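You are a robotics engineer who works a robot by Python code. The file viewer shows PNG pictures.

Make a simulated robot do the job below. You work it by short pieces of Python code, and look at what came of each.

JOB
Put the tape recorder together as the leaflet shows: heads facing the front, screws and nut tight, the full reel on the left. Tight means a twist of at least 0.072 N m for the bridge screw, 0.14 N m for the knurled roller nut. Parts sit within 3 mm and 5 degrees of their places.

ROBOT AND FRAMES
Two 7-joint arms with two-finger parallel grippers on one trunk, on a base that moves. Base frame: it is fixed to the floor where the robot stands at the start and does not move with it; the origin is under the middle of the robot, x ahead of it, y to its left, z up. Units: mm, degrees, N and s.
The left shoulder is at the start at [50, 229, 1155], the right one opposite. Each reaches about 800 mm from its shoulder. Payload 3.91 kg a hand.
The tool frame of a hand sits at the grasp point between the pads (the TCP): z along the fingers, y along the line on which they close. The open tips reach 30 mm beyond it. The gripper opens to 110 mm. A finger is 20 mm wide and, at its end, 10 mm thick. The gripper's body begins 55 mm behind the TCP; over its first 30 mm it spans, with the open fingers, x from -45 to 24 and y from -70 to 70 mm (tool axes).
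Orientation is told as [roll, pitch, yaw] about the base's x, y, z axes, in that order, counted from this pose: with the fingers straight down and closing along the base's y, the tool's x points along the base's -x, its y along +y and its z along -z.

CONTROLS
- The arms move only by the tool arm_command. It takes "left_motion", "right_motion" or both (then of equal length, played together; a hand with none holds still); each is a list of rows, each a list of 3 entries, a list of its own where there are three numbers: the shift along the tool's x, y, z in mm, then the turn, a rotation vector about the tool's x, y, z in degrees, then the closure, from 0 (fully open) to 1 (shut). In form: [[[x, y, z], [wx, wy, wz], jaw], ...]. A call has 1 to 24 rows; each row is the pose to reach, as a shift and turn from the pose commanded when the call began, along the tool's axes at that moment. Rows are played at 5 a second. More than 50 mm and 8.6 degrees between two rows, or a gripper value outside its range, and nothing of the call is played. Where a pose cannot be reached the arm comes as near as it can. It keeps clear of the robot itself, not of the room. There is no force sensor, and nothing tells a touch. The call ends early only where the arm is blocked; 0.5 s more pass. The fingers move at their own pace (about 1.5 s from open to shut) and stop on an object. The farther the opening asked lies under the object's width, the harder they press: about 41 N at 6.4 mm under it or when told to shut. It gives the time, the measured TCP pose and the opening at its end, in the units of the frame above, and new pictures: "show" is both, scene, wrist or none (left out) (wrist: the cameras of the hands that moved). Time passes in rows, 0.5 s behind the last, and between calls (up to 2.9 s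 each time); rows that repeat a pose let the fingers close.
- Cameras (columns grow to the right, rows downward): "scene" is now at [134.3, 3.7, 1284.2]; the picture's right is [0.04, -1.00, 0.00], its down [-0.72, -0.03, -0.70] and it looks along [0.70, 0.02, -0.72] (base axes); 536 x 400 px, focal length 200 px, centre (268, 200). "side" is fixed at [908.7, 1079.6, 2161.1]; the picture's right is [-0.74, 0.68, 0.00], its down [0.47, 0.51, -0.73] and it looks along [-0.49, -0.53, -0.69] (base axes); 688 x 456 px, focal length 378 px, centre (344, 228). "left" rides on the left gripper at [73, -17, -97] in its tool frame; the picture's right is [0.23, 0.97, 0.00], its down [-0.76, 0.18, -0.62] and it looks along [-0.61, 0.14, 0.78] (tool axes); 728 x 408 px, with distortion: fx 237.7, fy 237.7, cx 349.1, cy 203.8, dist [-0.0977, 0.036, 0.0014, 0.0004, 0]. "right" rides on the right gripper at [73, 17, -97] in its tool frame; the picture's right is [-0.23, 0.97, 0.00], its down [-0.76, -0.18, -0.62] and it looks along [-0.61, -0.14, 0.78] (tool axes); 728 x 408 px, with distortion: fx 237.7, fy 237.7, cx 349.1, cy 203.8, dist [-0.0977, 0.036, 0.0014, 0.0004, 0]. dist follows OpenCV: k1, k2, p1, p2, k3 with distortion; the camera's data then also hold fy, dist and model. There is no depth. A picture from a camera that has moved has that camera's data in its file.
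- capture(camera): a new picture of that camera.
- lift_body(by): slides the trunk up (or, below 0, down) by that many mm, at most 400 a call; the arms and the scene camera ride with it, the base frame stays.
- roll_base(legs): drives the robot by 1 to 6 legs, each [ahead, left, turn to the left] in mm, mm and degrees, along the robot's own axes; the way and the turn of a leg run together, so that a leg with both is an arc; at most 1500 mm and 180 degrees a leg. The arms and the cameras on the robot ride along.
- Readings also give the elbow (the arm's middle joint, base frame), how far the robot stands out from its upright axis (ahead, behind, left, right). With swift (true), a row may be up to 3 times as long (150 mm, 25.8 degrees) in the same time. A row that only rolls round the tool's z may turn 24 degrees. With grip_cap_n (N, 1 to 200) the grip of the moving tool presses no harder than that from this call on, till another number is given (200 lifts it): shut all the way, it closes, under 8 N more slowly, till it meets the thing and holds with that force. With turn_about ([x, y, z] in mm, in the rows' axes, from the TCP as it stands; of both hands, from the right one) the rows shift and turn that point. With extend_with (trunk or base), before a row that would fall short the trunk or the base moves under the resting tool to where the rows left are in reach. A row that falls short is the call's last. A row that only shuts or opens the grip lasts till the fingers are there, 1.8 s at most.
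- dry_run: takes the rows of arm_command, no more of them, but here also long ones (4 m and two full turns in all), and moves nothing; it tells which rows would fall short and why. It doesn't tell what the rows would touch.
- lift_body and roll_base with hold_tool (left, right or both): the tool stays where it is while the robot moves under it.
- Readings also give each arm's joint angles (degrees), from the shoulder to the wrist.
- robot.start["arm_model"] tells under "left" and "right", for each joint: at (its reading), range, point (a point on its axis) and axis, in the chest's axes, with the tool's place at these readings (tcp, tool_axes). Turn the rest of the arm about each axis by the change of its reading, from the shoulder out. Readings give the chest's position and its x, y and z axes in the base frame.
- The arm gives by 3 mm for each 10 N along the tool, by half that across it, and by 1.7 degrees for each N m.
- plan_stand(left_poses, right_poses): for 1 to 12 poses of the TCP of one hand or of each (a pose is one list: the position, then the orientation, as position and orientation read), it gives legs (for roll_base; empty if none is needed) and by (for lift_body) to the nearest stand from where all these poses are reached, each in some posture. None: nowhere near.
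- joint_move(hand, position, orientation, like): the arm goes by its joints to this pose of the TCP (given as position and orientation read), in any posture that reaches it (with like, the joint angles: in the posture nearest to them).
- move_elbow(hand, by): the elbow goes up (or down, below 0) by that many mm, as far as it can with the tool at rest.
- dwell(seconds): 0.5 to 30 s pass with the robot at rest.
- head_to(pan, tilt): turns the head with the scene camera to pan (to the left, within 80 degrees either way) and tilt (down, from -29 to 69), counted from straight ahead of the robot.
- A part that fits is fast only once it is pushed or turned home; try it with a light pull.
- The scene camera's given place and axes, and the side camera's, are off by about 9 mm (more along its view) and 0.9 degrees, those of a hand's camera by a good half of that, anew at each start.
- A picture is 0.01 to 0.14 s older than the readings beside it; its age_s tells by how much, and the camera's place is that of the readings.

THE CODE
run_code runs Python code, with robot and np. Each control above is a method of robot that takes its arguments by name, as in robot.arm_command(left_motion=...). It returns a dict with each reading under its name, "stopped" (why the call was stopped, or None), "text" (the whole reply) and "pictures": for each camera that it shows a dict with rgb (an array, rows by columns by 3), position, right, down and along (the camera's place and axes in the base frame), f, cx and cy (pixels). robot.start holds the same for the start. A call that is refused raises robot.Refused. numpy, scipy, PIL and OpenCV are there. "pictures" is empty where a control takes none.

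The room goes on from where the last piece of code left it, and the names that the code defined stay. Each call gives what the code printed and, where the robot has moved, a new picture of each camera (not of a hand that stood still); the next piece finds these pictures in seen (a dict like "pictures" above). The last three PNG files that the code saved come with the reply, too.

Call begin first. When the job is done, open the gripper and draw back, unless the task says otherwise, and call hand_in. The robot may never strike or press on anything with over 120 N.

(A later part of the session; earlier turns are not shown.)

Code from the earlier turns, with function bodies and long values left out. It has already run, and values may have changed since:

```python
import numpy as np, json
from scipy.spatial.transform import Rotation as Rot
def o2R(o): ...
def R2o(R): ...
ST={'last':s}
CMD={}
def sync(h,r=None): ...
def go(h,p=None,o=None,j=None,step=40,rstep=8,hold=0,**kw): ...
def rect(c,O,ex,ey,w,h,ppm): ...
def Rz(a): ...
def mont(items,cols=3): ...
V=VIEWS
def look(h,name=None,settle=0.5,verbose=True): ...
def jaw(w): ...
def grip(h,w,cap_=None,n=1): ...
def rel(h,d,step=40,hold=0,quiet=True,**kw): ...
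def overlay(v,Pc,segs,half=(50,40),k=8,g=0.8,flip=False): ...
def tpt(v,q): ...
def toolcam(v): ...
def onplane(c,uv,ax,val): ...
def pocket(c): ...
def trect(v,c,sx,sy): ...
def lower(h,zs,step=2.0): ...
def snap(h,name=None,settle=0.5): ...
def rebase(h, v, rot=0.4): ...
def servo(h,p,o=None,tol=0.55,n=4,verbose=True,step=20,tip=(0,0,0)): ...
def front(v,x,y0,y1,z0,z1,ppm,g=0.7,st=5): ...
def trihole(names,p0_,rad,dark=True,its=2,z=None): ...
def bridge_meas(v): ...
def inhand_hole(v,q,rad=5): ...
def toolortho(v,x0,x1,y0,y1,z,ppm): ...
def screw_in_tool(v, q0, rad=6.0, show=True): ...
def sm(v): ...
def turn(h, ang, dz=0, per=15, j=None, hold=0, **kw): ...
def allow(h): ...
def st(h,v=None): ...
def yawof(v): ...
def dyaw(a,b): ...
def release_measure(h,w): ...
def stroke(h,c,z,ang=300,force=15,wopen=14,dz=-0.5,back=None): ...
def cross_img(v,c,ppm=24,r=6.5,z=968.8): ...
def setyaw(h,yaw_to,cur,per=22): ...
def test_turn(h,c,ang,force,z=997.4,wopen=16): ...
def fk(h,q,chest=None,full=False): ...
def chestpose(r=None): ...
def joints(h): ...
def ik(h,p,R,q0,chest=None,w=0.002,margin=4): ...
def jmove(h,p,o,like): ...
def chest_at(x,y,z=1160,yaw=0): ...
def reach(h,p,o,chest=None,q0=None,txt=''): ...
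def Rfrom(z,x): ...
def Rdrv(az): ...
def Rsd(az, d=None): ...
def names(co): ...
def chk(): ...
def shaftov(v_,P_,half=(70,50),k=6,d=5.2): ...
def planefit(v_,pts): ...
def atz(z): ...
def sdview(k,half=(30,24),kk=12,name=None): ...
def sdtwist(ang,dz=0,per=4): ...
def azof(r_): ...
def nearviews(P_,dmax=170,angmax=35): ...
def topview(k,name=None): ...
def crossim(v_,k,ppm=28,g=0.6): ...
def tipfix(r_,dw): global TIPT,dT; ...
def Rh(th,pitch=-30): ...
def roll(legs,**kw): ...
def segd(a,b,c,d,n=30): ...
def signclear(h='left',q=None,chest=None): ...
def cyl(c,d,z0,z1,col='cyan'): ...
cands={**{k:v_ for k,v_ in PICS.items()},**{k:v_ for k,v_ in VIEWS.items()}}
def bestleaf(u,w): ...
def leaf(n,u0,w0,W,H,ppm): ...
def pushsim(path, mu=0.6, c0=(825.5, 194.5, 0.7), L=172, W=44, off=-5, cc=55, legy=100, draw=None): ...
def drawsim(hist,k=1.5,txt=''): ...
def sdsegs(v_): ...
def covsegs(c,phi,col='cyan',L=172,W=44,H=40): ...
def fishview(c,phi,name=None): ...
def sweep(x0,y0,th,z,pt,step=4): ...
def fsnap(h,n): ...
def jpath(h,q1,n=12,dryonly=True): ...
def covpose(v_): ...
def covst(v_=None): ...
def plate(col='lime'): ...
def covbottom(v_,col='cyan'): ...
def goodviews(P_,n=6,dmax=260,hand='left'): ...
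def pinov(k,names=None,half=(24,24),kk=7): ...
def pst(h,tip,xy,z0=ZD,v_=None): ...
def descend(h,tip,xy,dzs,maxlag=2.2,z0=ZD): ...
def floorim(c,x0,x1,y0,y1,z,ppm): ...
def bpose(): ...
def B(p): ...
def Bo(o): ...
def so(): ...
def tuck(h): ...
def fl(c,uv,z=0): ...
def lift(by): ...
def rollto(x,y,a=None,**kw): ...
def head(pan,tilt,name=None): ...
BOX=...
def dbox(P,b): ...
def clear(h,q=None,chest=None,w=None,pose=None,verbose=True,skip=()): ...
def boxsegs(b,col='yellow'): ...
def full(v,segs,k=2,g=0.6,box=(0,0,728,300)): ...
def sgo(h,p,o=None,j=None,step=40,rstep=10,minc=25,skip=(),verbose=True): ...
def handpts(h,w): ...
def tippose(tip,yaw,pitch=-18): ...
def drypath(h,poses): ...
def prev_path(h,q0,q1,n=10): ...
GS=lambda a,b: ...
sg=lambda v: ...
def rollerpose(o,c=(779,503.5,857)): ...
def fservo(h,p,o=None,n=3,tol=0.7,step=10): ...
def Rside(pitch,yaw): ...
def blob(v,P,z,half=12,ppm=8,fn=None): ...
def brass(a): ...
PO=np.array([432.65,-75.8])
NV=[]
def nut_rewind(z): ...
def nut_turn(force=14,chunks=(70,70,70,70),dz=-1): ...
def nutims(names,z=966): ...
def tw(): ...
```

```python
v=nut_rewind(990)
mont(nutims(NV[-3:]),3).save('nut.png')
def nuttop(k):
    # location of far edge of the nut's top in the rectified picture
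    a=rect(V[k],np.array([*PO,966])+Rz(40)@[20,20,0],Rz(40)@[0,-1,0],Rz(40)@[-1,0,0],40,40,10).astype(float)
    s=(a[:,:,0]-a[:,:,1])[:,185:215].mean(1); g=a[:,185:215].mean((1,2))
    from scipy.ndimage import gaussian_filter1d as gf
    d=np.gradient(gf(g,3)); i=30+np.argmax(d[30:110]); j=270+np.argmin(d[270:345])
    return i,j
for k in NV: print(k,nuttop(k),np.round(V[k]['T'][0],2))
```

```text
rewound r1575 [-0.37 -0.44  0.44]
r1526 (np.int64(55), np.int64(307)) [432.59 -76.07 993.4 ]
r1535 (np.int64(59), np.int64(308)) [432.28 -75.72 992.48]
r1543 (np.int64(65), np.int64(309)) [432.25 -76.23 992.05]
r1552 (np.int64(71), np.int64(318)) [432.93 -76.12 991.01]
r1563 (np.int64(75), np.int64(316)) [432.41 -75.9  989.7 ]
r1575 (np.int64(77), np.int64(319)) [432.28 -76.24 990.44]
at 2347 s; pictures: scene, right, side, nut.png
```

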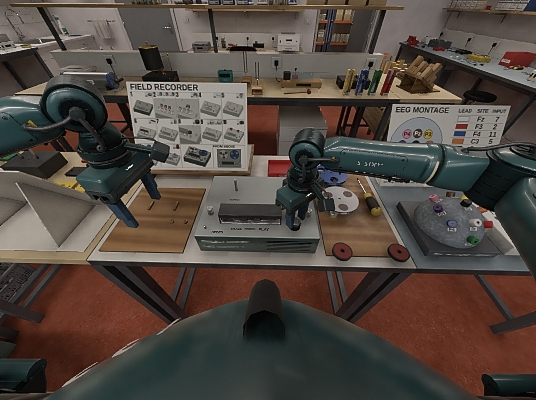

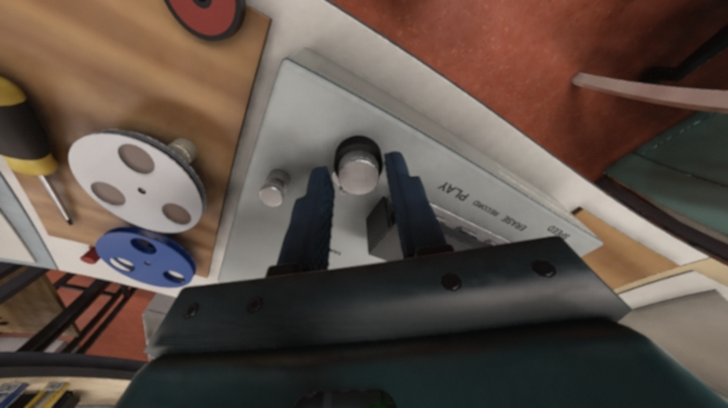

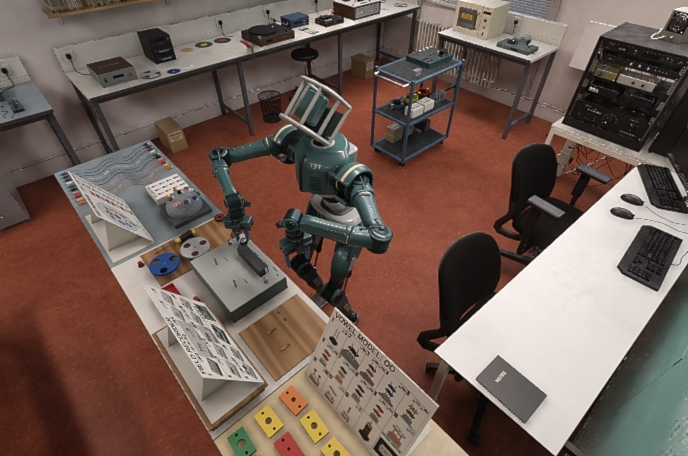

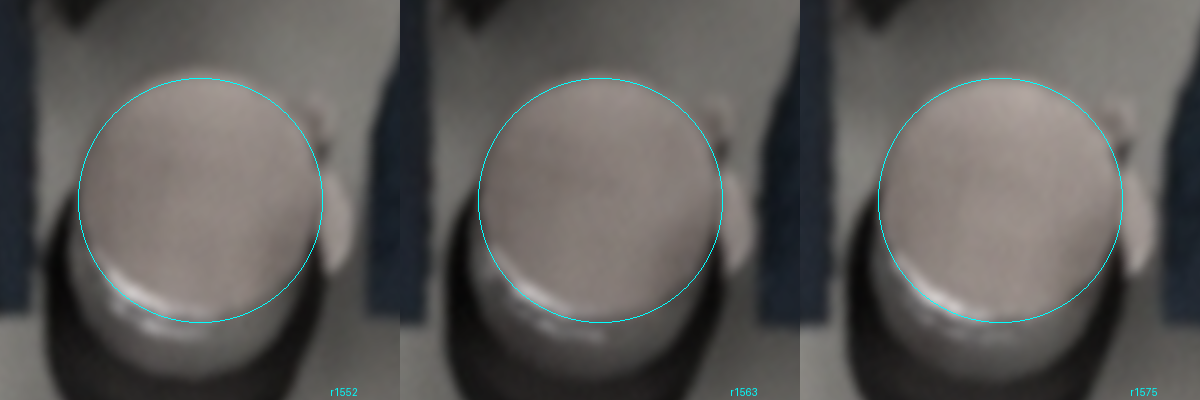

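```python
print(tw())
grip('right',0,20,4); print('grip',tw())
for i in range(4):
    turn('right',-10,per=5); print(round(R2o(CMD['right'][1])[2]),tw())
grip('right',33,None,3)
print('open',tw())
```

```text
(np.float64(0.11), np.float64(0.1), array([-0.04,  0.07, -0.09]), 32.8, [85.6, 27.6, -91.5, 100.2, -94.6, 87.1, -147.4])
grip (np.float64(0.03), np.float64(-0.0), array([-0.09,  0.12, -0.13]), 23.9, [85.6, 27.6, -91.5, 100.2, -94.6, 87.1, -147.3])
30 (np.float64(0.07), np.float64(0.1), array([ 0.1 ,  0.48, -0.06]), 24.0, [85.4, 27.5, -91.2, 100.0, -94.8, 87.3, -137.5])
20 (np.float64(0.03), np.float64(0.1), array([ 0.36,  0.68, -0.11]), 23.8, [85.1, 27.5, -90.9, 100.0, -95.0, 87.6, -127.4])
10 (np.float64(0.3), np.float64(0.3), array([ 0.81,  0.64, -0.16]), 24.1, [84.9, 27.5, -90.6, 99.8, -95.1, 87.8, -117.8])
0 (np.float64(0.06), np.float64(0.1), array([ 0.4 ,  0.5 , -0.07]), 24.2, [84.5, 27.7, -90.2, 100.1, -95.3, 87.9, -107.6])
open (np.float64(0.06), np.float64(0.1), array([ 0.41, -0.55, -0.07]), 33.1, [84.5, 27.8, -90.2, 100.1, -95.3, 87.9, -107.6])
at 2356 s; pictures: scene, right, side
```

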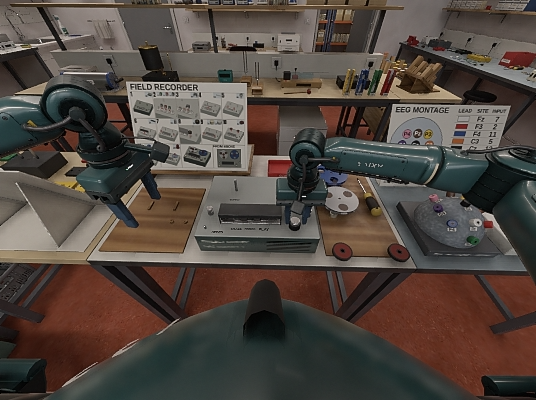

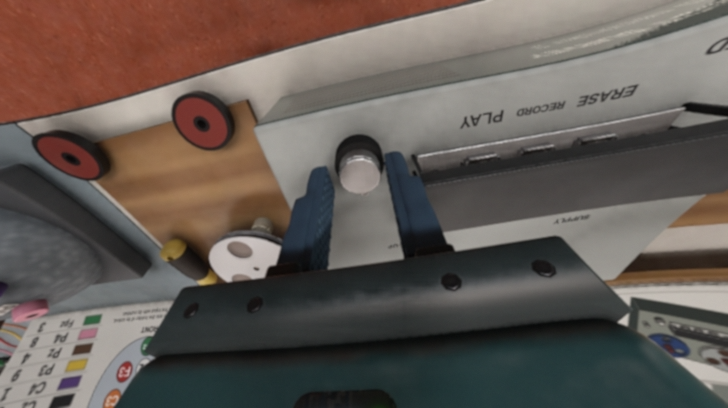

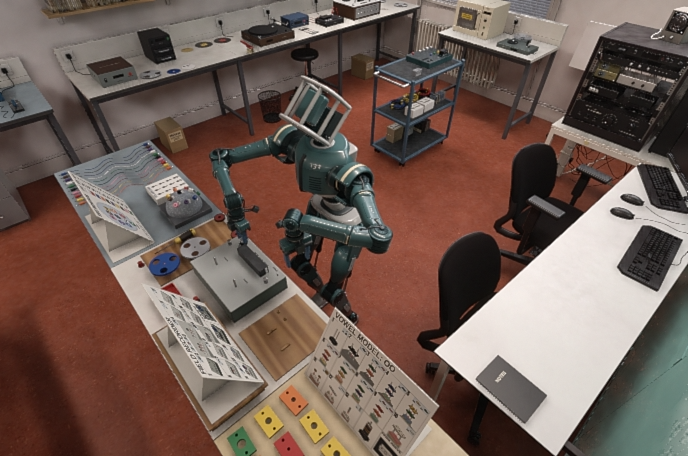

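```python
grip('right',0,20,4); print('grip',tw())
for i in range(11):
    turn('right',-20,per=10); print(round(R2o(CMD['right'][1])[2]),tw())
grip('right',33,None,3)
print('open',tw())
```

```text
grip (np.float64(0.1), np.float64(0.1), array([ 0.36,  0.38, -0.01]), 24.2, [84.5, 27.8, -90.1, 100.2, -95.3, 87.8, -107.6])
-20 (np.float64(0.13), np.float64(0.2), array([-0.1 ,  0.76,  0.09]), 23.6, [85.7, 27.5, -90.9, 100.1, -94.5, 87.8, -87.4])
-40 (np.float64(0.01), np.float64(-0.1), array([ 0.02,  0.86, -0.02]), 24.0, [85.2, 27.5, -90.3, 100.2, -95.0, 88.3, -67.1])
-60 (np.float64(0.16), np.float64(0.2), array([0.14, 0.69, 0.24]), 23.6, [84.6, 27.5, -89.6, 100.2, -95.4, 88.8, -47.4])
-80 (np.float64(0.11), np.float64(0.2), array([ 0.24,  0.62, -0.08]), 24.0, [84.1, 27.5, -88.9, 100.1, -95.8, 89.4, -27.5])
-100 (np.float64(-0.3), np.float64(-0.4), array([0.24, 0.76, 0.08]), 23.8, [83.3, 27.7, -88.1, 100.2, -96.2, 89.6, -7.2])
-120 (np.float64(0.02), np.float64(-0.0), array([ 0.05,  0.48, -0.22]), 23.7, [82.8, 27.6, -87.3, 100.3, -96.7, 90.3, 12.5])
-140 (np.float64(0.17), np.float64(0.2), array([-0.66, -0.31, -0.26]), 24.1, [82.5, 27.5, -87.4, 100.2, -97.0, 90.2, 32.3])
-160 (np.float64(0.26), np.float64(0.3), array([-0.31,  0.09, -0.08]), 23.9, [81.8, 27.5, -86.5, 100.2, -97.4, 90.9, 52.2])
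-180 (np.float64(-0.03), np.float64(-0.1), array([-0.21, -0.3 ,  0.01]), 24.2, [81.0, 27.5, -85.5, 100.1, -97.9, 91.5, 72.2])
160 (np.float64(0.12), np.float64(0.1), array([ 1.19,  0.16, -0.03]), 24.1, [80.2, 27.5, -84.5, 100.0, -98.4, 92.1, 91.9])
140 (np.float64(0.24), np.float64(0.2), array([ 1.28, -0.35,  0.11]), 24.0, [79.4, 27.4, -83.5, 100.1, -99.3, 92.9, 111.7])
open (np.float64(0.22), np.float64(0.2), array([ 1.14, -0.2 , -0.14]), 33.0, [79.4, 27.4, -83.5, 100.1, -99.3, 92.9, 111.7])
at 2373 s; pictures: scene, right, side
```

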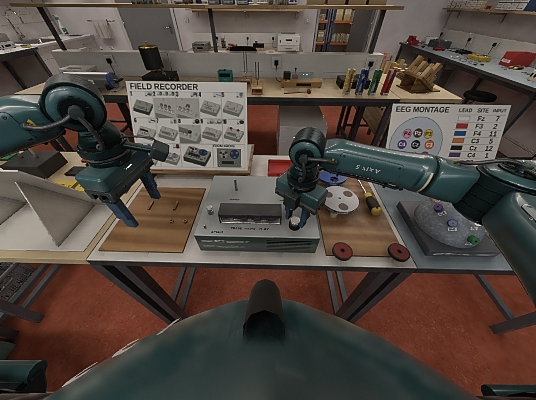

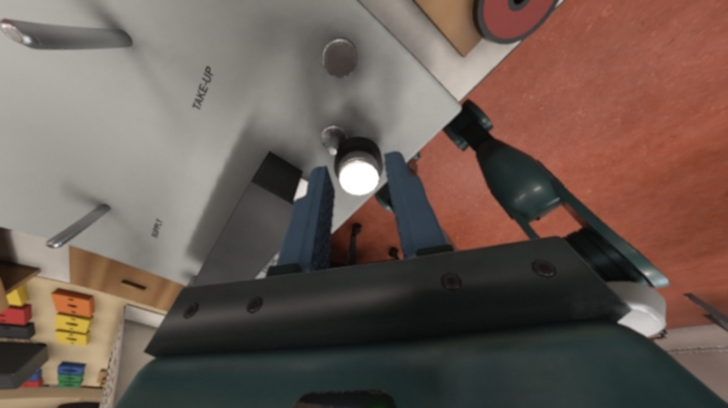

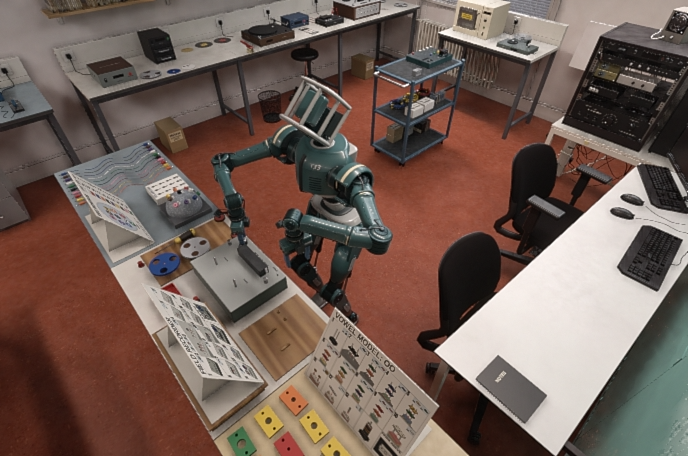

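```python
y=R2o(CMD['right'][1])[2]; y=y-360 if y>60 else y
turn('right',0-y,per=22)
v=servo('right',[*PO,991],[0,0,0],tol=0.55,n=3,verbose=False)
grip('right',0,20,4); v=look('right',verbose=False); z0=v['T'][0][2]; c0=CMD['right'][0][2]; print('start',round(z0,2),round(c0,2),v['open'])
for d in (2,2,2):
    r=rel('right',[0,0,-d],step=2,quiet=True); v=look('right',verbose=False)
    print('cmd %.1f moved %.2f lag %.2f read %.1f'%(CMD['right'][0][2]-c0,v['T'][0][2]-z0,v['T'][0][2]-z0-(CMD['right'][0][2]-c0),ST['last']['right_position'][2]))
lag=v['T'][0][2]-CMD['right'][0][2]
rel('right',[0,0,round(lag)],step=2,quiet=True); print(tw())
```

```text
start 991.41 991.46 23.9
cmd -2.0 moved 0.01 lag 2.01 read 991.1
cmd -4.0 moved 0.06 lag 4.06 read 991.1
cmd -6.0 moved -0.32 lag 5.68 read 990.8
(np.float64(-0.07), np.float64(-0.1), array([ 0.08,  0.47, -0.21]), 23.9, [85.0, 27.6, -90.6, 100.2, -95.1, 87.9, -107.1])
at 2384 s; pictures: scene, right, side
```

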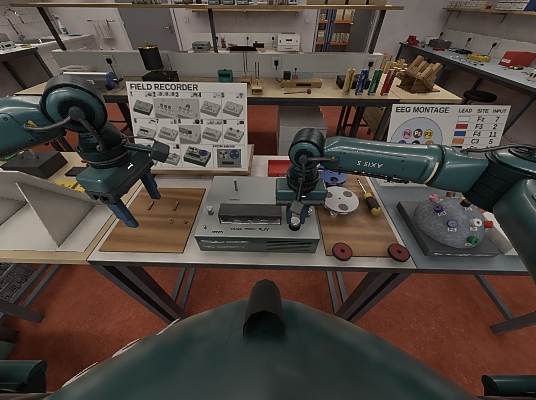

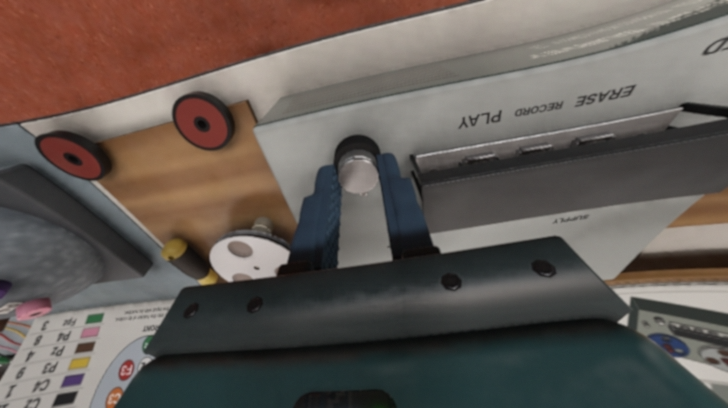

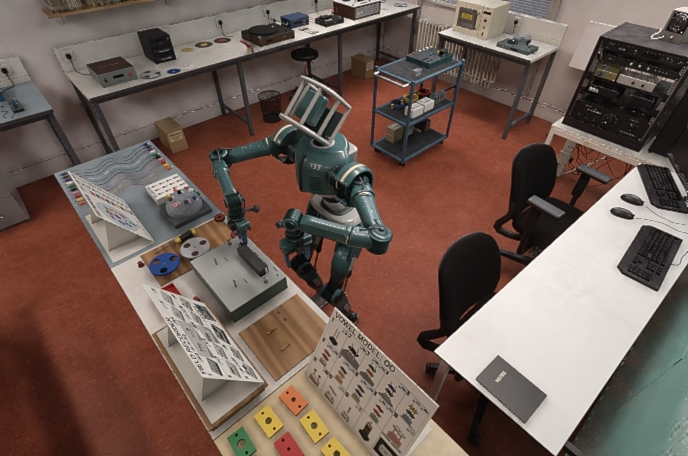

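```python
res=[];NN=[]
for i in range(18):
    r=turn('right',-4,per=4); r=ST['last']
    t=Rot.from_matrix(o2R(r['right_orientation'])@CMD['right'][1].T).as_rotvec(degrees=True)[2]
    res.append((round(R2o(CMD['right'][1])[2]),r['right_opening'],round(t,2),r['right_position'][2]))
for x in res: print(x)
```

```text
(-4, 24.0, np.float64(0.2), 991.2)
(-8, 23.9, np.float64(0.1), 991.4)
(-12, 23.9, np.float64(0.1), 993.0)
(-16, 23.9, np.float64(0.1), 993.2)
(-20, 23.8, np.float64(0.3), 993.4)
(-24, 23.8, np.float64(0.4), 993.5)
(-28, 23.8, np.float64(0.1), 992.8)
(-32, 23.9, np.float64(0.4), 992.8)
(-36, 23.8, np.float64(0.5), 993.0)
(-40, 23.6, np.float64(0.0), 993.3)
(-44, 23.5, np.float64(0.3), 993.3)
(-48, 23.5, np.float64(0.2), 993.3)
(-52, 23.5, np.float64(0.1), 993.2)
(-56, 23.6, np.float64(0.0), 993.1)
(-60, 23.6, np.float64(0.2), 993.1)
(-64, 23.8, np.float64(0.5), 993.1)
(-68, 23.8, np.float64(0.2), 993.0)
(-72, 23.8, np.float64(0.2), 993.9)
at 2395 s; pictures: scene, right, side
```

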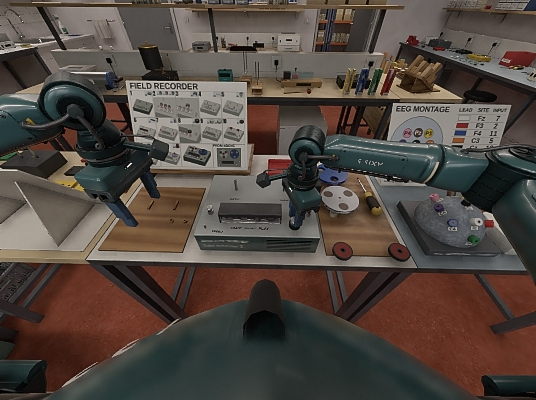

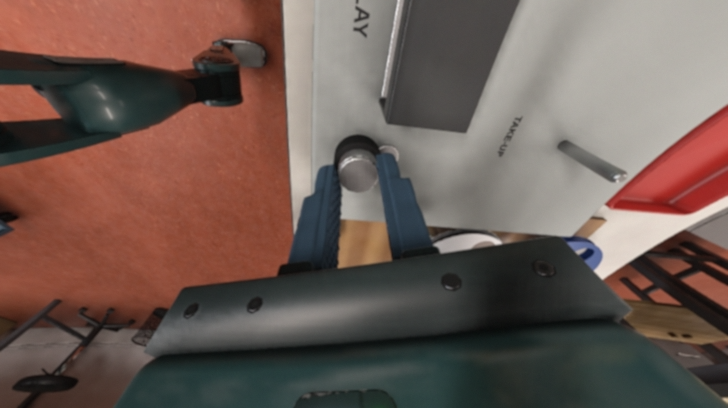

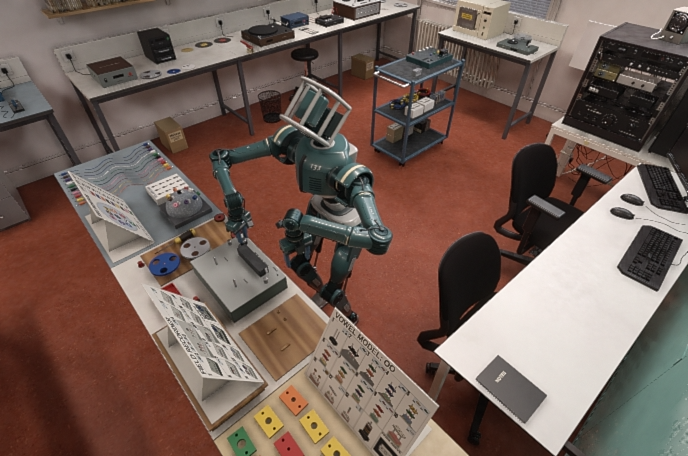

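```python
print(CMD['right'][0], tw())
v=look('right'); print(v['T'][0])
```

```text
[432.21 -76.14 991.46] (np.float64(0.12), np.float64(0.1), array([0.14, 1.06, 1.48]), 23.8, [84.7, 27.6, -89.4, 100.2, -95.0, 88.8, -35.5])
r1604: 35 feats (30 ok), 3 labels [0.1 0.  0.1]; tcp [432.35 -75.03 993.01] o [  0.1    0.18 -71.92] d=[-0.24  0.31 -0.68  0.    0.03  0.03] sd=[0.12 0.12 0.23] vs cmd [0.14 1.11 1.55]
[432.35 -75.03 993.01]
at 2396 s; pictures: scene, side
```

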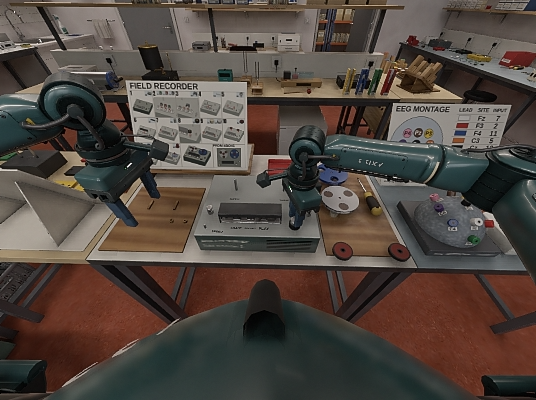

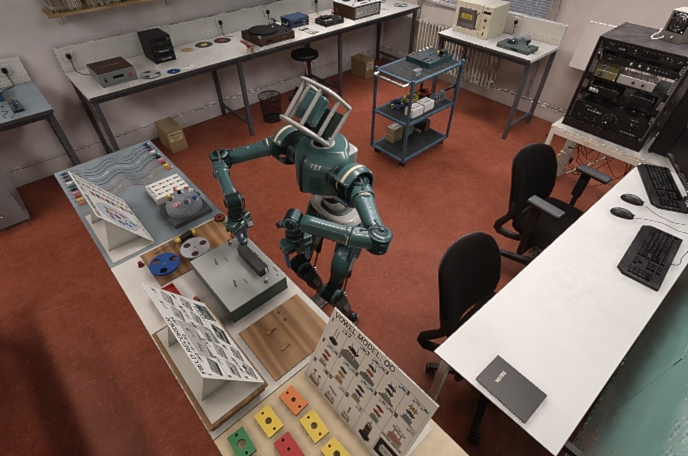

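```python
grip('right',40,None,3); sync('right')
rel('right',[0,0,60],step=20,quiet=True)
go('right',[470,-170,1050],[0,0,-20],quiet=True)
v=look('right','kn0')
print(BOX)
```

```text
kn0: 26 feats (17 ok), 2 labels [0.  0.1]; tcp [ 469.22 -170.94 1050.95] o [ -0.29  -0.17 -20.11] d=[ 0.47  1.09  0.56  0.02 -0.03 -0.03] sd=[0.27 0.22 0.38] vs cmd [-0.78 -0.94  0.95]
{'leg': ([866, 519, 0], [905, 559, 800]), 'leg2': ([874, 457, 0], [914, 497, 800]), 'str': ([440, 524, 120], [866, 554, 150]), 'top': ([375, 510, 822], [940, 1420, 852]), 'apron': ([400, 520, 785], [910, 1390, 825]), 'floor': ([-10000.0, -10000.0, -100], [10000.0, 10000.0, 0]), 'ours': ([375, -1410, 785], [925, 508, 850]), 'deck': ([401, -143, 850], [662, 192, 933]), 'eeg1': ([690, -900, 850], [900, -467, 980]), 'eeg2': ([760, -900, 850], [900, -467, 1080]), 'eeg3': ([810, -900, 850], [900, -467, 1160]), 'rods': ([720, 920, 850], [880, 1070, 1190]), 'vsign': ([430, 535, 850], [600, 920, 1140]), 'plates': ([640, 539, 850], [925, 850, 863]), 'shelf': ([711, 63, 900], [912, 503, 912]), 'sleg': ([711, 470, 850], [912, 487, 900]), 'leaf0': ([715, 68, 912], [905, 502, 990]), 'leaf1': ([755, 68, 912], [905, 502, 1070]), 'leaf2': ([800, 68, 912], [890, 502, 1160]), 'cover': ([443, -40, 933], [486, 132, 972])}
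at 2400 s; pictures: scene, right, side
```

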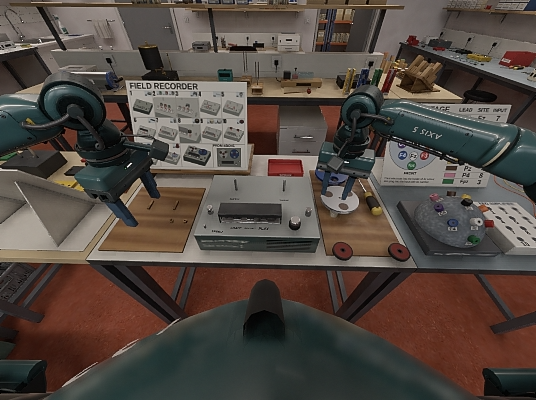

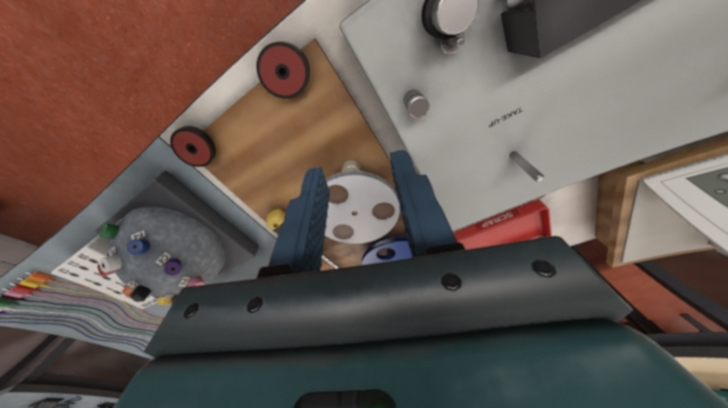

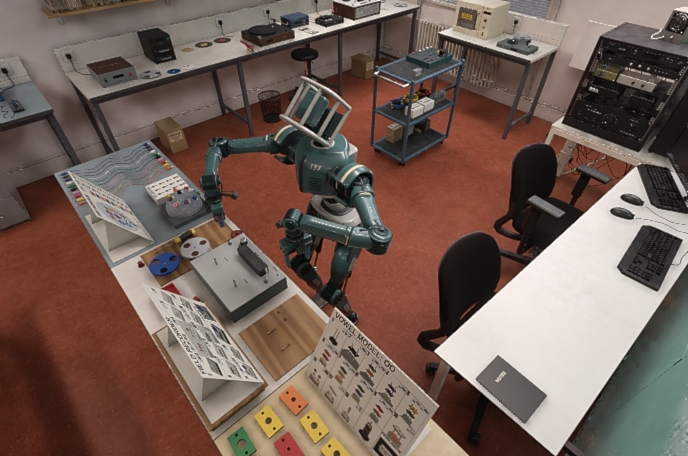

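```python
im=leaf('leaf0',0,0,430,290,3.2); im.save('leaf.png'); print(im.size)
print([k for k in cands if k.startswith('leaf')][:20])
```

```text
(1376, 928)
['leaf0']
at 2400 s; pictures: leaf.png
```

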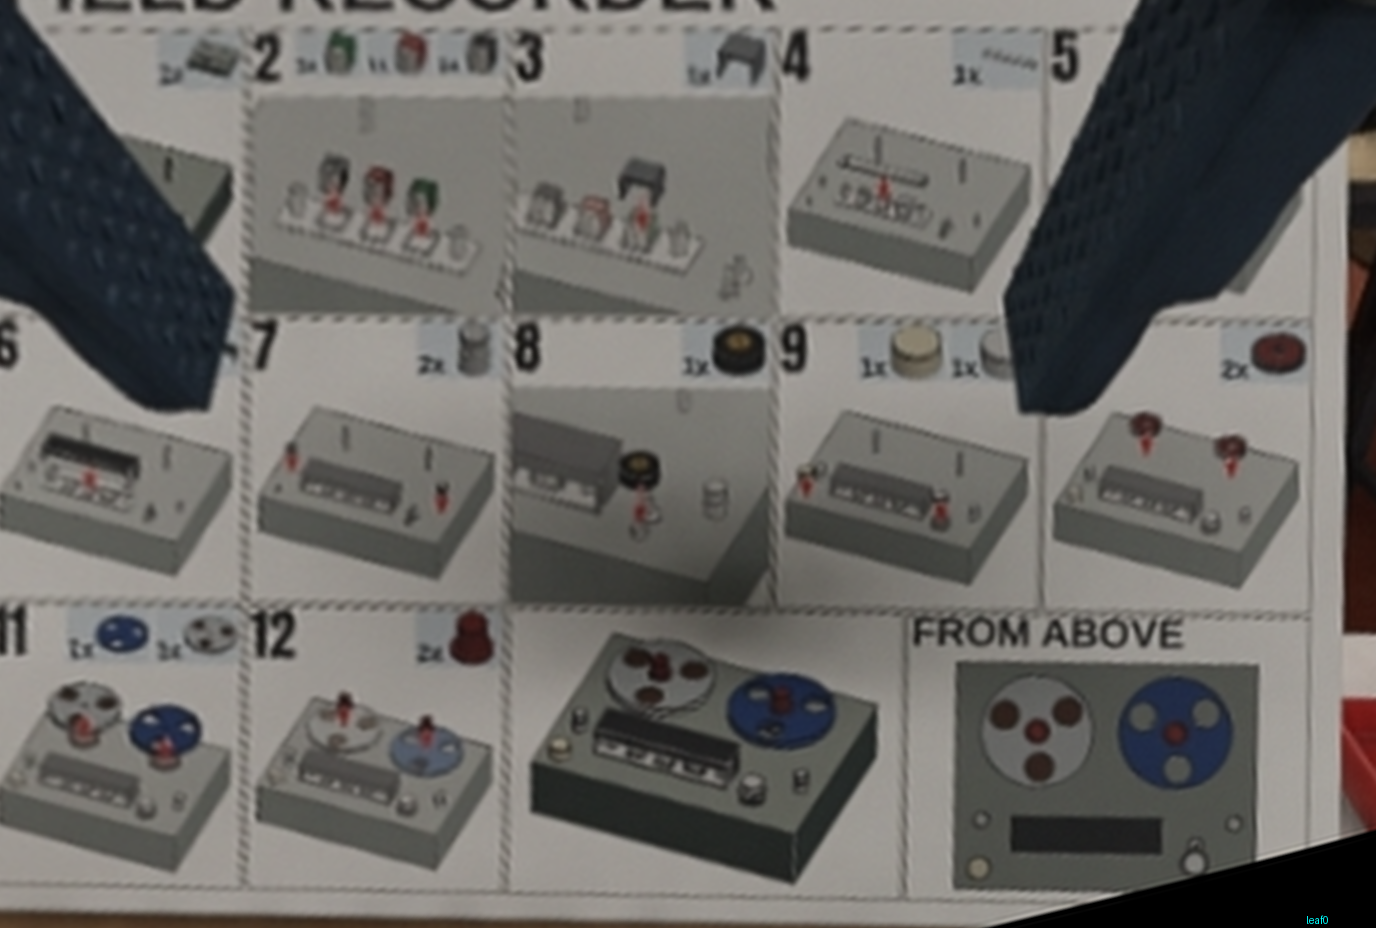

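```python
BOX['wreel']=([527,-316,850],[655,-189,893]); BOX['breel']=([673,-319,850],[800,-191,892]); BOX['sdrv']=([535,-388,850],[740,-354,892])
go('right',[520,-250,960],[0,0,0],j=jaw(110),quiet=True)
v=look('right','kn1'); full('kn1').save('a.png') if False else None
```

```text
kn1: 1 feats (1 ok), 0 labels []; tcp [ 519.45 -251.28  962.43] o [-0.1  -0.09 -0.13] d=[ 0.01 -0.    0.02 -0.   -0.    0.  ] sd=[0.63 0.66 0.61] vs cmd [-0.55 -1.28  2.43]
at 2402 s; pictures: scene, right, side
```

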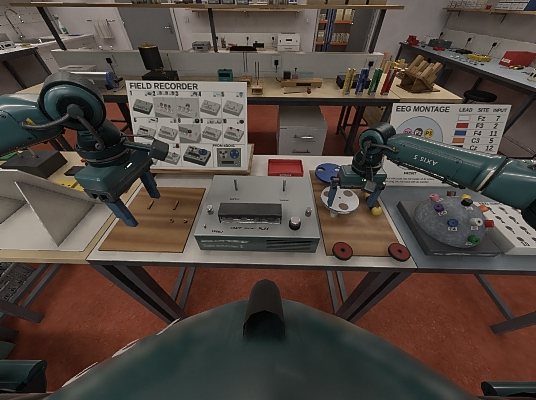

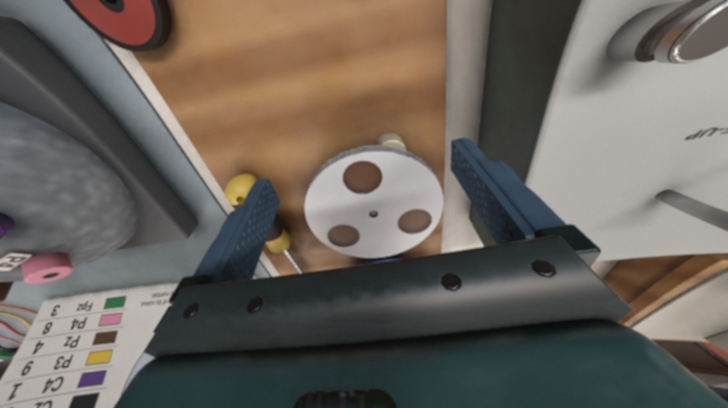

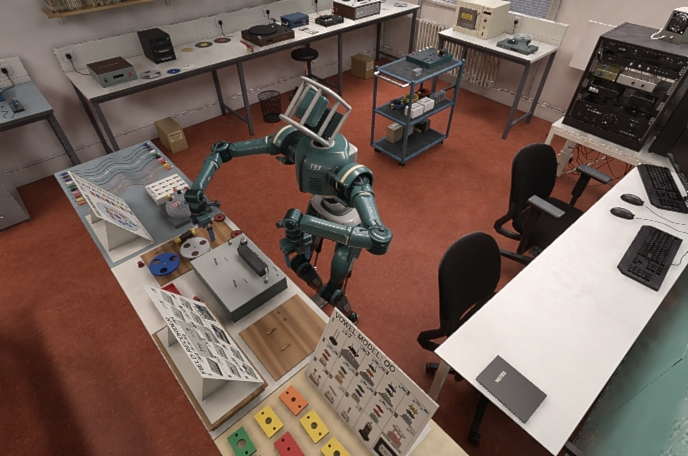

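```python
BOX['platL']=([372,-242,850],[425,-188,872]); BOX['platR']=([370,-407,850],[423,-354,872]); BOX['eeghead']=([430,-700,850],[640,-467,960])
go('right',[520,-255,975],[0,0,0],j=jaw(70),quiet=True)
sgo('right',[560,-255,945],[0,-45,0],minc=12)
v=fsnap('right','kn2')
```

```text
right t=2407.7 p=[ 559.5 -257.1  947.1] o=[ -0.4 -45.3   0.3] open=70.3 err=[-0.5 -2.1  2.1] rerr=[-0.28 -0.3   0.02] stop=None
   [  69.3   54.2  -89.5  103.2 -149.    53.5 -110.2]  clear [(25, 'fing', 'wreel'), (56, 'body', 'deck'), (60, 'fing', 'sdrv'), (65, 'fing', 'deck'), (68, 'fing', 'ours'), (70, 'cam', 'platL')] elbow [ 225. -470. 1153.]
at 2408 s; pictures: scene, right, side
```

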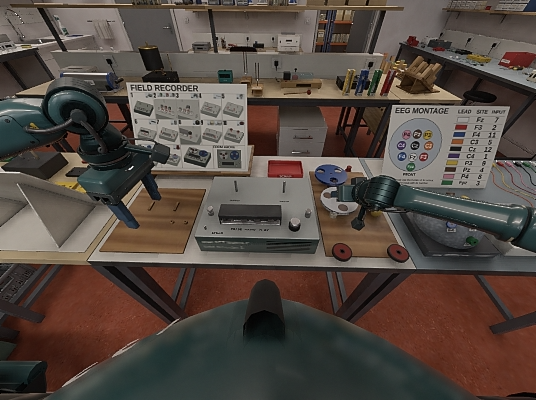

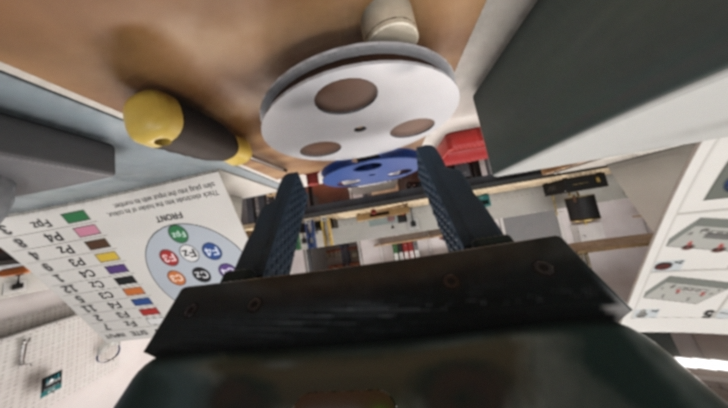

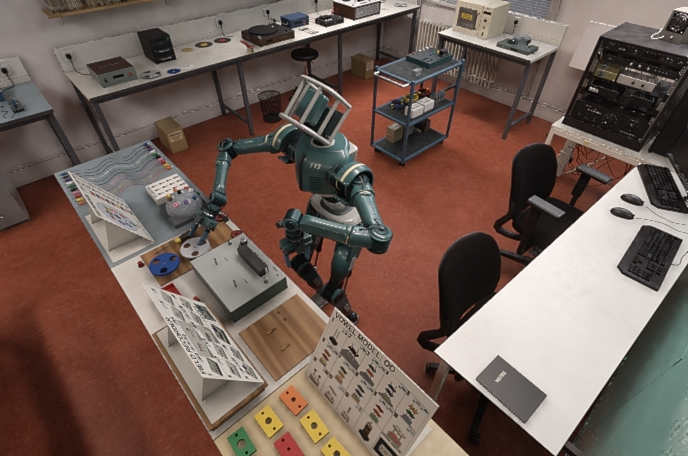

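```python
sgo('right',[490,-275,945],[0,-45,0],minc=12)
sgo('right',[485,-280,905],[0,-45,0],minc=10)
v=fsnap('right','kn3')
```

```text
right t=2409.5 p=[ 490.  -276.4  944.9] o=[ -0.3 -45.4   0.4] open=70.3 err=[ 0.  -1.4 -0.1] rerr=[-0.21 -0.4   0.19] stop=None
   [  65.4   65.1  -89.8  117.9 -155.2   55.5 -105. ]  clear [(32, 'fing', 'wreel'), (52, 'fing', 'sdrv'), (67, 'fing', 'ours'), (68, 'cam', 'platL'), (72, 'body', 'deck'), (84, 'fing', 'deck')] elbow [ 176. -503. 1161.]
right t=2410.7 p=[ 484.3 -281.7  906. ] o=[ -0.2 -45.3   0.4] open=70.3 err=[-0.7 -1.7  1. ] rerr=[-0.14 -0.3   0.26] stop=None
   [  60.2   64.2  -91.   114.7 -162.1   51.8 -101.1]  clear [(13, 'fing', 'wreel'), (27, 'fing', 'ours'), (31, 'cam', 'platL'), (36, 'fing', 'sdrv'), (53, 'cam', 'ours'), (55, 'body', 'platL')] elbow [ 173. -501. 1146.]
at 2411 s; pictures: scene, right, side
```

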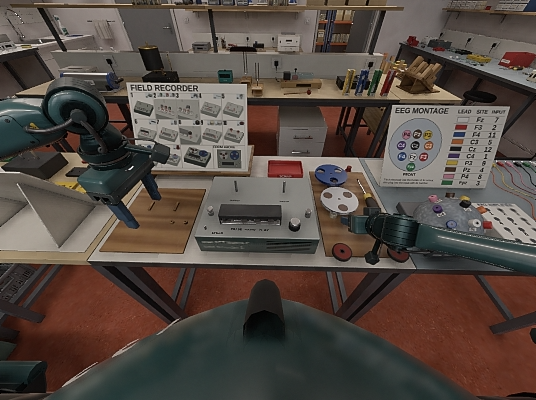

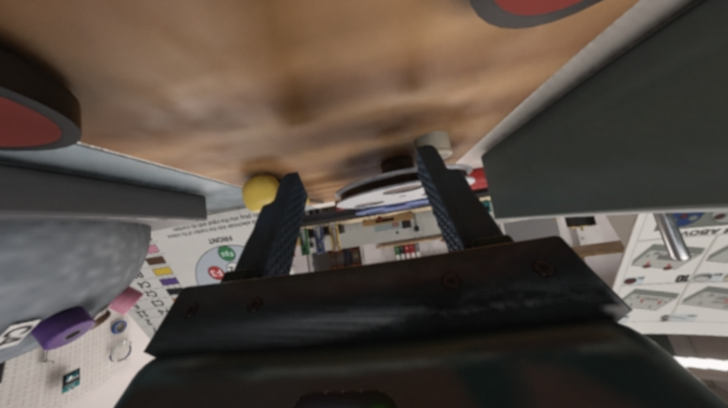

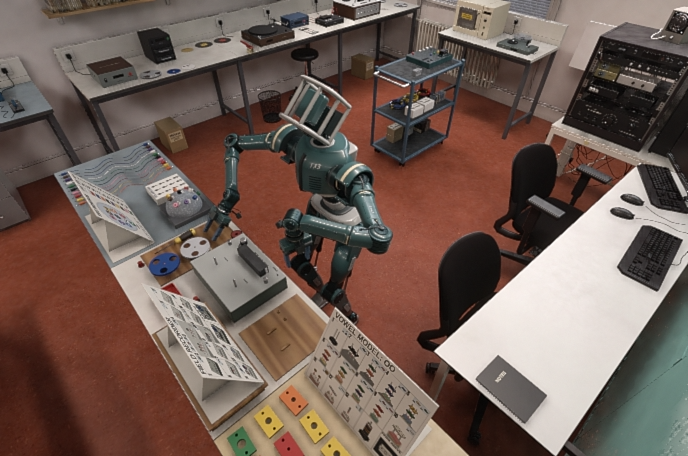

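```python
grip('right',110,None,2)
v=fsnap('right','kn4')
WR=np.array([590.9,-252.5]); BR=np.array([736.6,-255.1]); KN=np.array([545,-224.5])
segs=cyl(WR,127,880,892.3)+cyl(KN,25,857.3,872,'yellow')+cyl(WR,40,857.3,880,'lime')
a=overlay('kn4',[570,-250,875],[],half=(80,45),k=8,g=0.6,flip=True); b=overlay('kn4',[570,-250,875],segs,half=(80,45),k=8,g=0.6,flip=True)
mont([a,b],1).save('a.png')
a=overlay('kn2',[560,-250,885],[],half=(110,80),k=4,g=0.7,flip=True); b=overlay('kn2',[560,-250,885],segs,half=(110,80),k=4,g=0.7,flip=True)
mont([a,b],2).save('b.png')
```

```text
at 2413 s; pictures: scene, right, side, a.png, b.png
```

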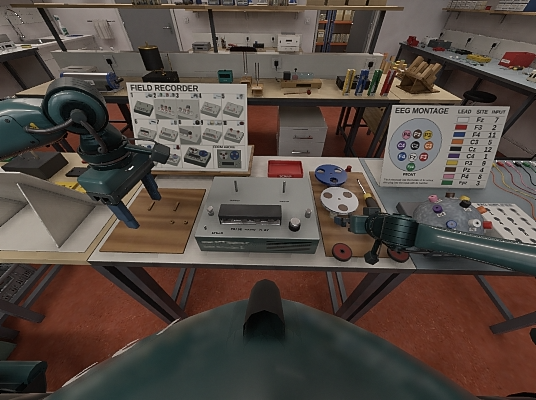

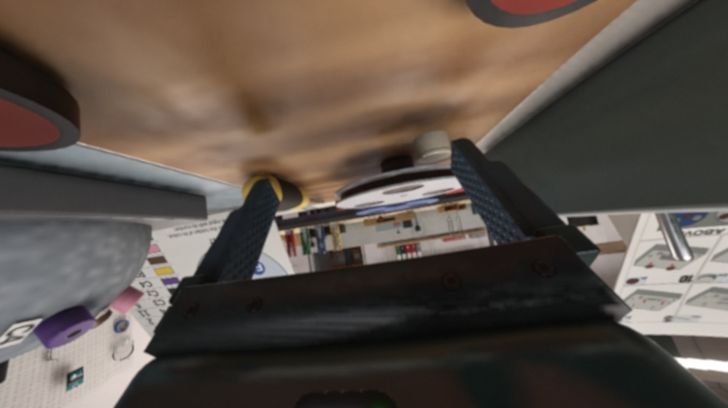

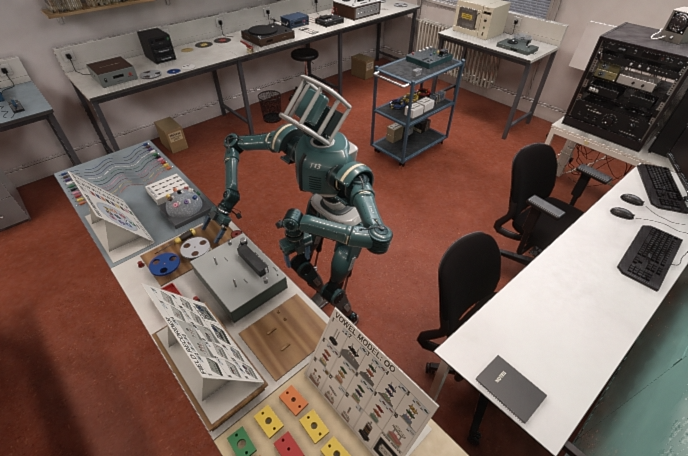

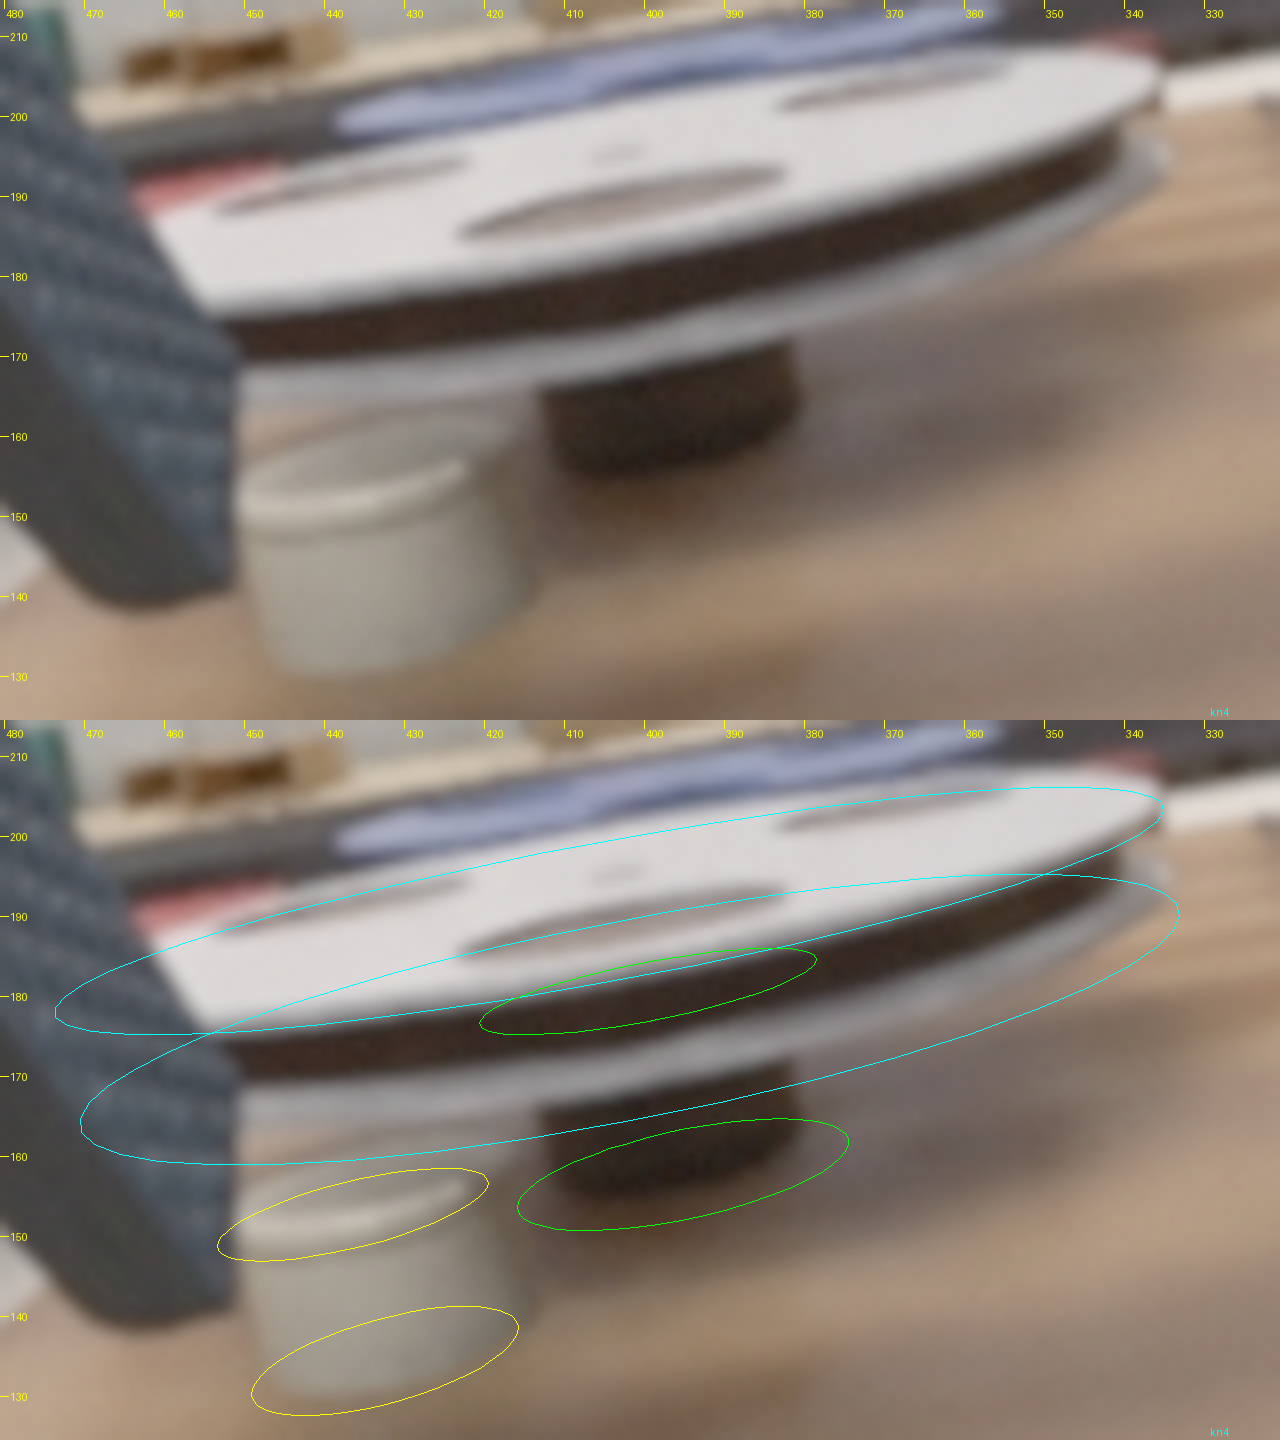

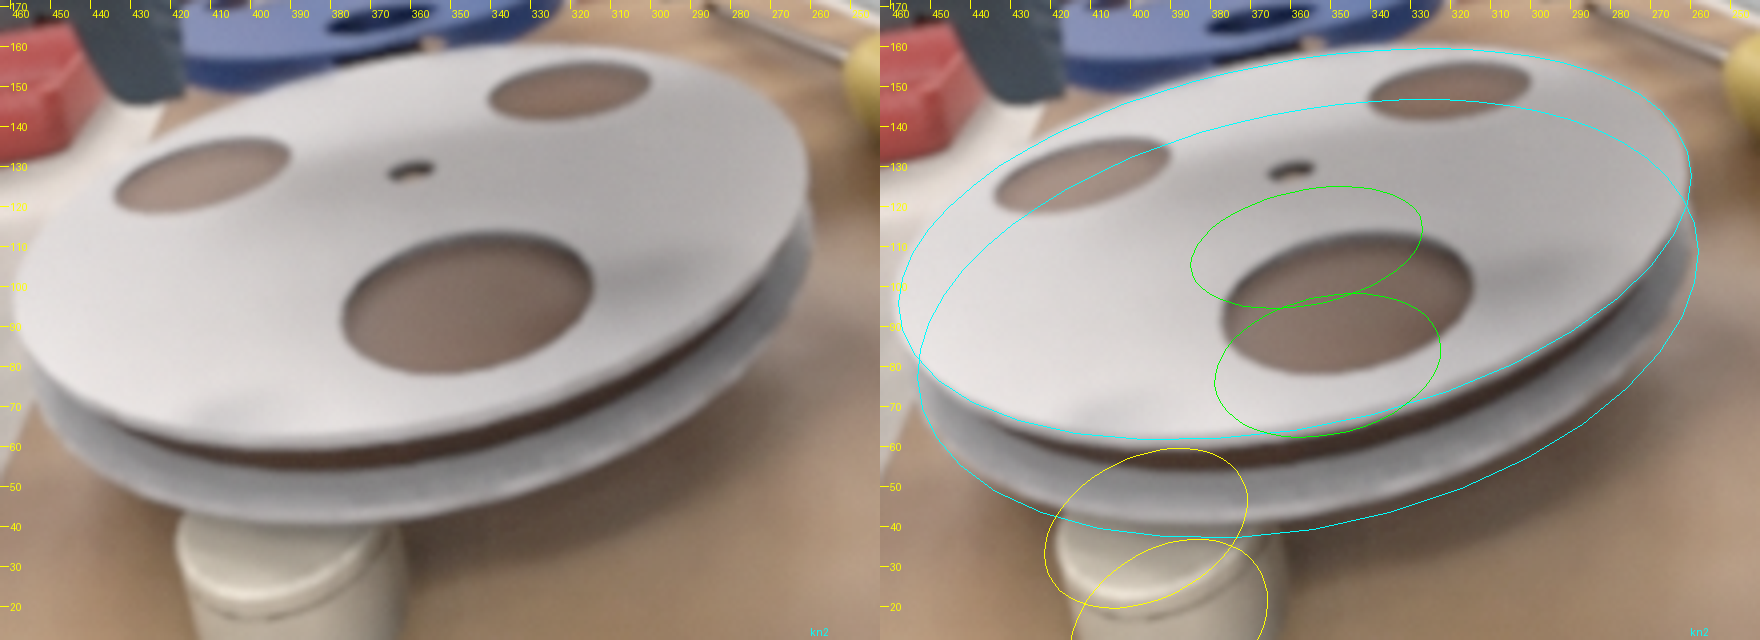

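```python
ims=[]
for k in ('kn1','kn2','sb2','sb4','nu0'):
    if k in V: print(k,np.round(V[k]['T'][0],1),np.round(R2o(V[k]['T'][1])))
```

```text
kn1 [ 519.5 -251.3  962.4] [-0. -0. -0.]
kn2 [ 559.2 -257.2  946.1] [ -0. -45.   0.]
sb2 [ 550.8 -371.8  891.3] [  0. -30.  -0.]
sb4 [ 550.3 -372.1  960.6] [  0. -30.  -0.]
nu0 [ 505.5 -321.6  937.1] [-0. -0. -0.]
at 2413 s; pictures: none, as the robot has not moved
```

```python
go('right',[485,-280,960],[0,-45,0],j=jaw(60),quiet=True)
sgo('right',[540,-235,965],[0,-30,-25],minc=10)
v=look('right','kn5')
sgo('right',[525,-245,935],[0,-30,0],minc=10)
v=look('right','kn6')
sgo('right',[500,-235,925],[0,-10,-10],minc=8)
v=look('right','kn7')
segs=cyl(WR,127,882,892.3)+cyl([545,-226],26,857.3,871,'yellow')
mont([overlay(k,[545,-226,868],segs,half=(45,40),k=6,g=0.7,flip=True) for k in ('kn5','kn6','kn7','kn4','kn2','sb2')],3).save('a.png')
```

```text
right t=2416.9 p=[ 541.4 -235.8  967.7] o=[ -0.1 -30.3 -25.3] open=59.5 err=[ 1.4 -0.8  2.7] rerr=[-0.21 -0.23 -0.35] stop=None
   [  73.5   43.7  -84.7   99.3 -132.9   81.9  -95.9]  clear [(42, 'fing', 'wreel'), (58, 'fing', 'deck'), (61, 'cam', 'deck'), (70, 'body', 'deck'), (85, 'fing', 'ours'), (90, 'fing', 'sdrv')] elbow [ 269. -431. 1157.]
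kn5: 4 feats (2 ok), 0 labels []; tcp [ 541.42 -236.26  966.92] o [  0.01 -30.39 -25.26] d=[-0.02  0.11 -0.41  0.03 -0.02 -0.03] sd=[0.37 0.61 0.54] vs cmd [ 1.42 -1.26  1.92]
right t=2419.7 p=[ 526.1 -246.3  935.3] o=[ -0.1 -30.2  -0.1] open=59.5 err=[ 1.1 -1.3  0.3] rerr=[-0.09 -0.2  -0.15] stop=None
   [  70.6   52.9  -87.4  103.8 -131.1   63.4 -119.5]  clear [(12, 'fing', 'wreel'), (52, 'body', 'deck'), (55, 'fing', 'ours'), (60, 'fing', 'deck'), (70, 'fing', 'sdrv'), (72, 'cam', 'deck')] elbow [ 232. -467. 1156.]
kn6: 23 feats (15 ok), 0 labels []; tcp [ 525.03 -247.22  935.78] o [ -0.22 -30.21  -0.16] d=[-1.1  -0.05  0.28 -0.04 -0.02  0.05] sd=[0.25 0.47 0.38] vs cmd [ 0.03 -2.22  0.78]
  clear [(10, 'fing', 'wreel'), (50, 'fing', 'ours'), (51, 'body', 'deck'), (57, 'fing', 'deck'), (70, 'cam', 'deck'), (73, 'fing', 'sdrv')] elbow [ 240. -460. 1157.]
right t=2420.9 p=[ 516.3 -243.3  932.7] o=[  0.5 -23.5  -3.5] open=59.5 err=[-0.37 -1.63  1.03] rerr=[ 0.06 -0.17  0.02] stop=None
Traceback (most recent call last):
  File "code302", line 6, in <module>
    sgo('right',[500,-235,925],[0,-10,-10],minc=8)
    ~~~^^^^^^^^^^^^^^^^^^^^^^^^^^^^^^^^^^^^^^^^^^^
  File "code216", line 7, in sgo
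    clear(h,skip=skip); rep(h); raise RuntimeError(f'too near {c_}')
                                ^^^^^^^^^^^^^^^^^^^^^^^^^^^^^^^^^^^^
RuntimeError: too near (9.55330614062985, 'fing', 'wreel')
at 2421 s; pictures: scene, right, side
```

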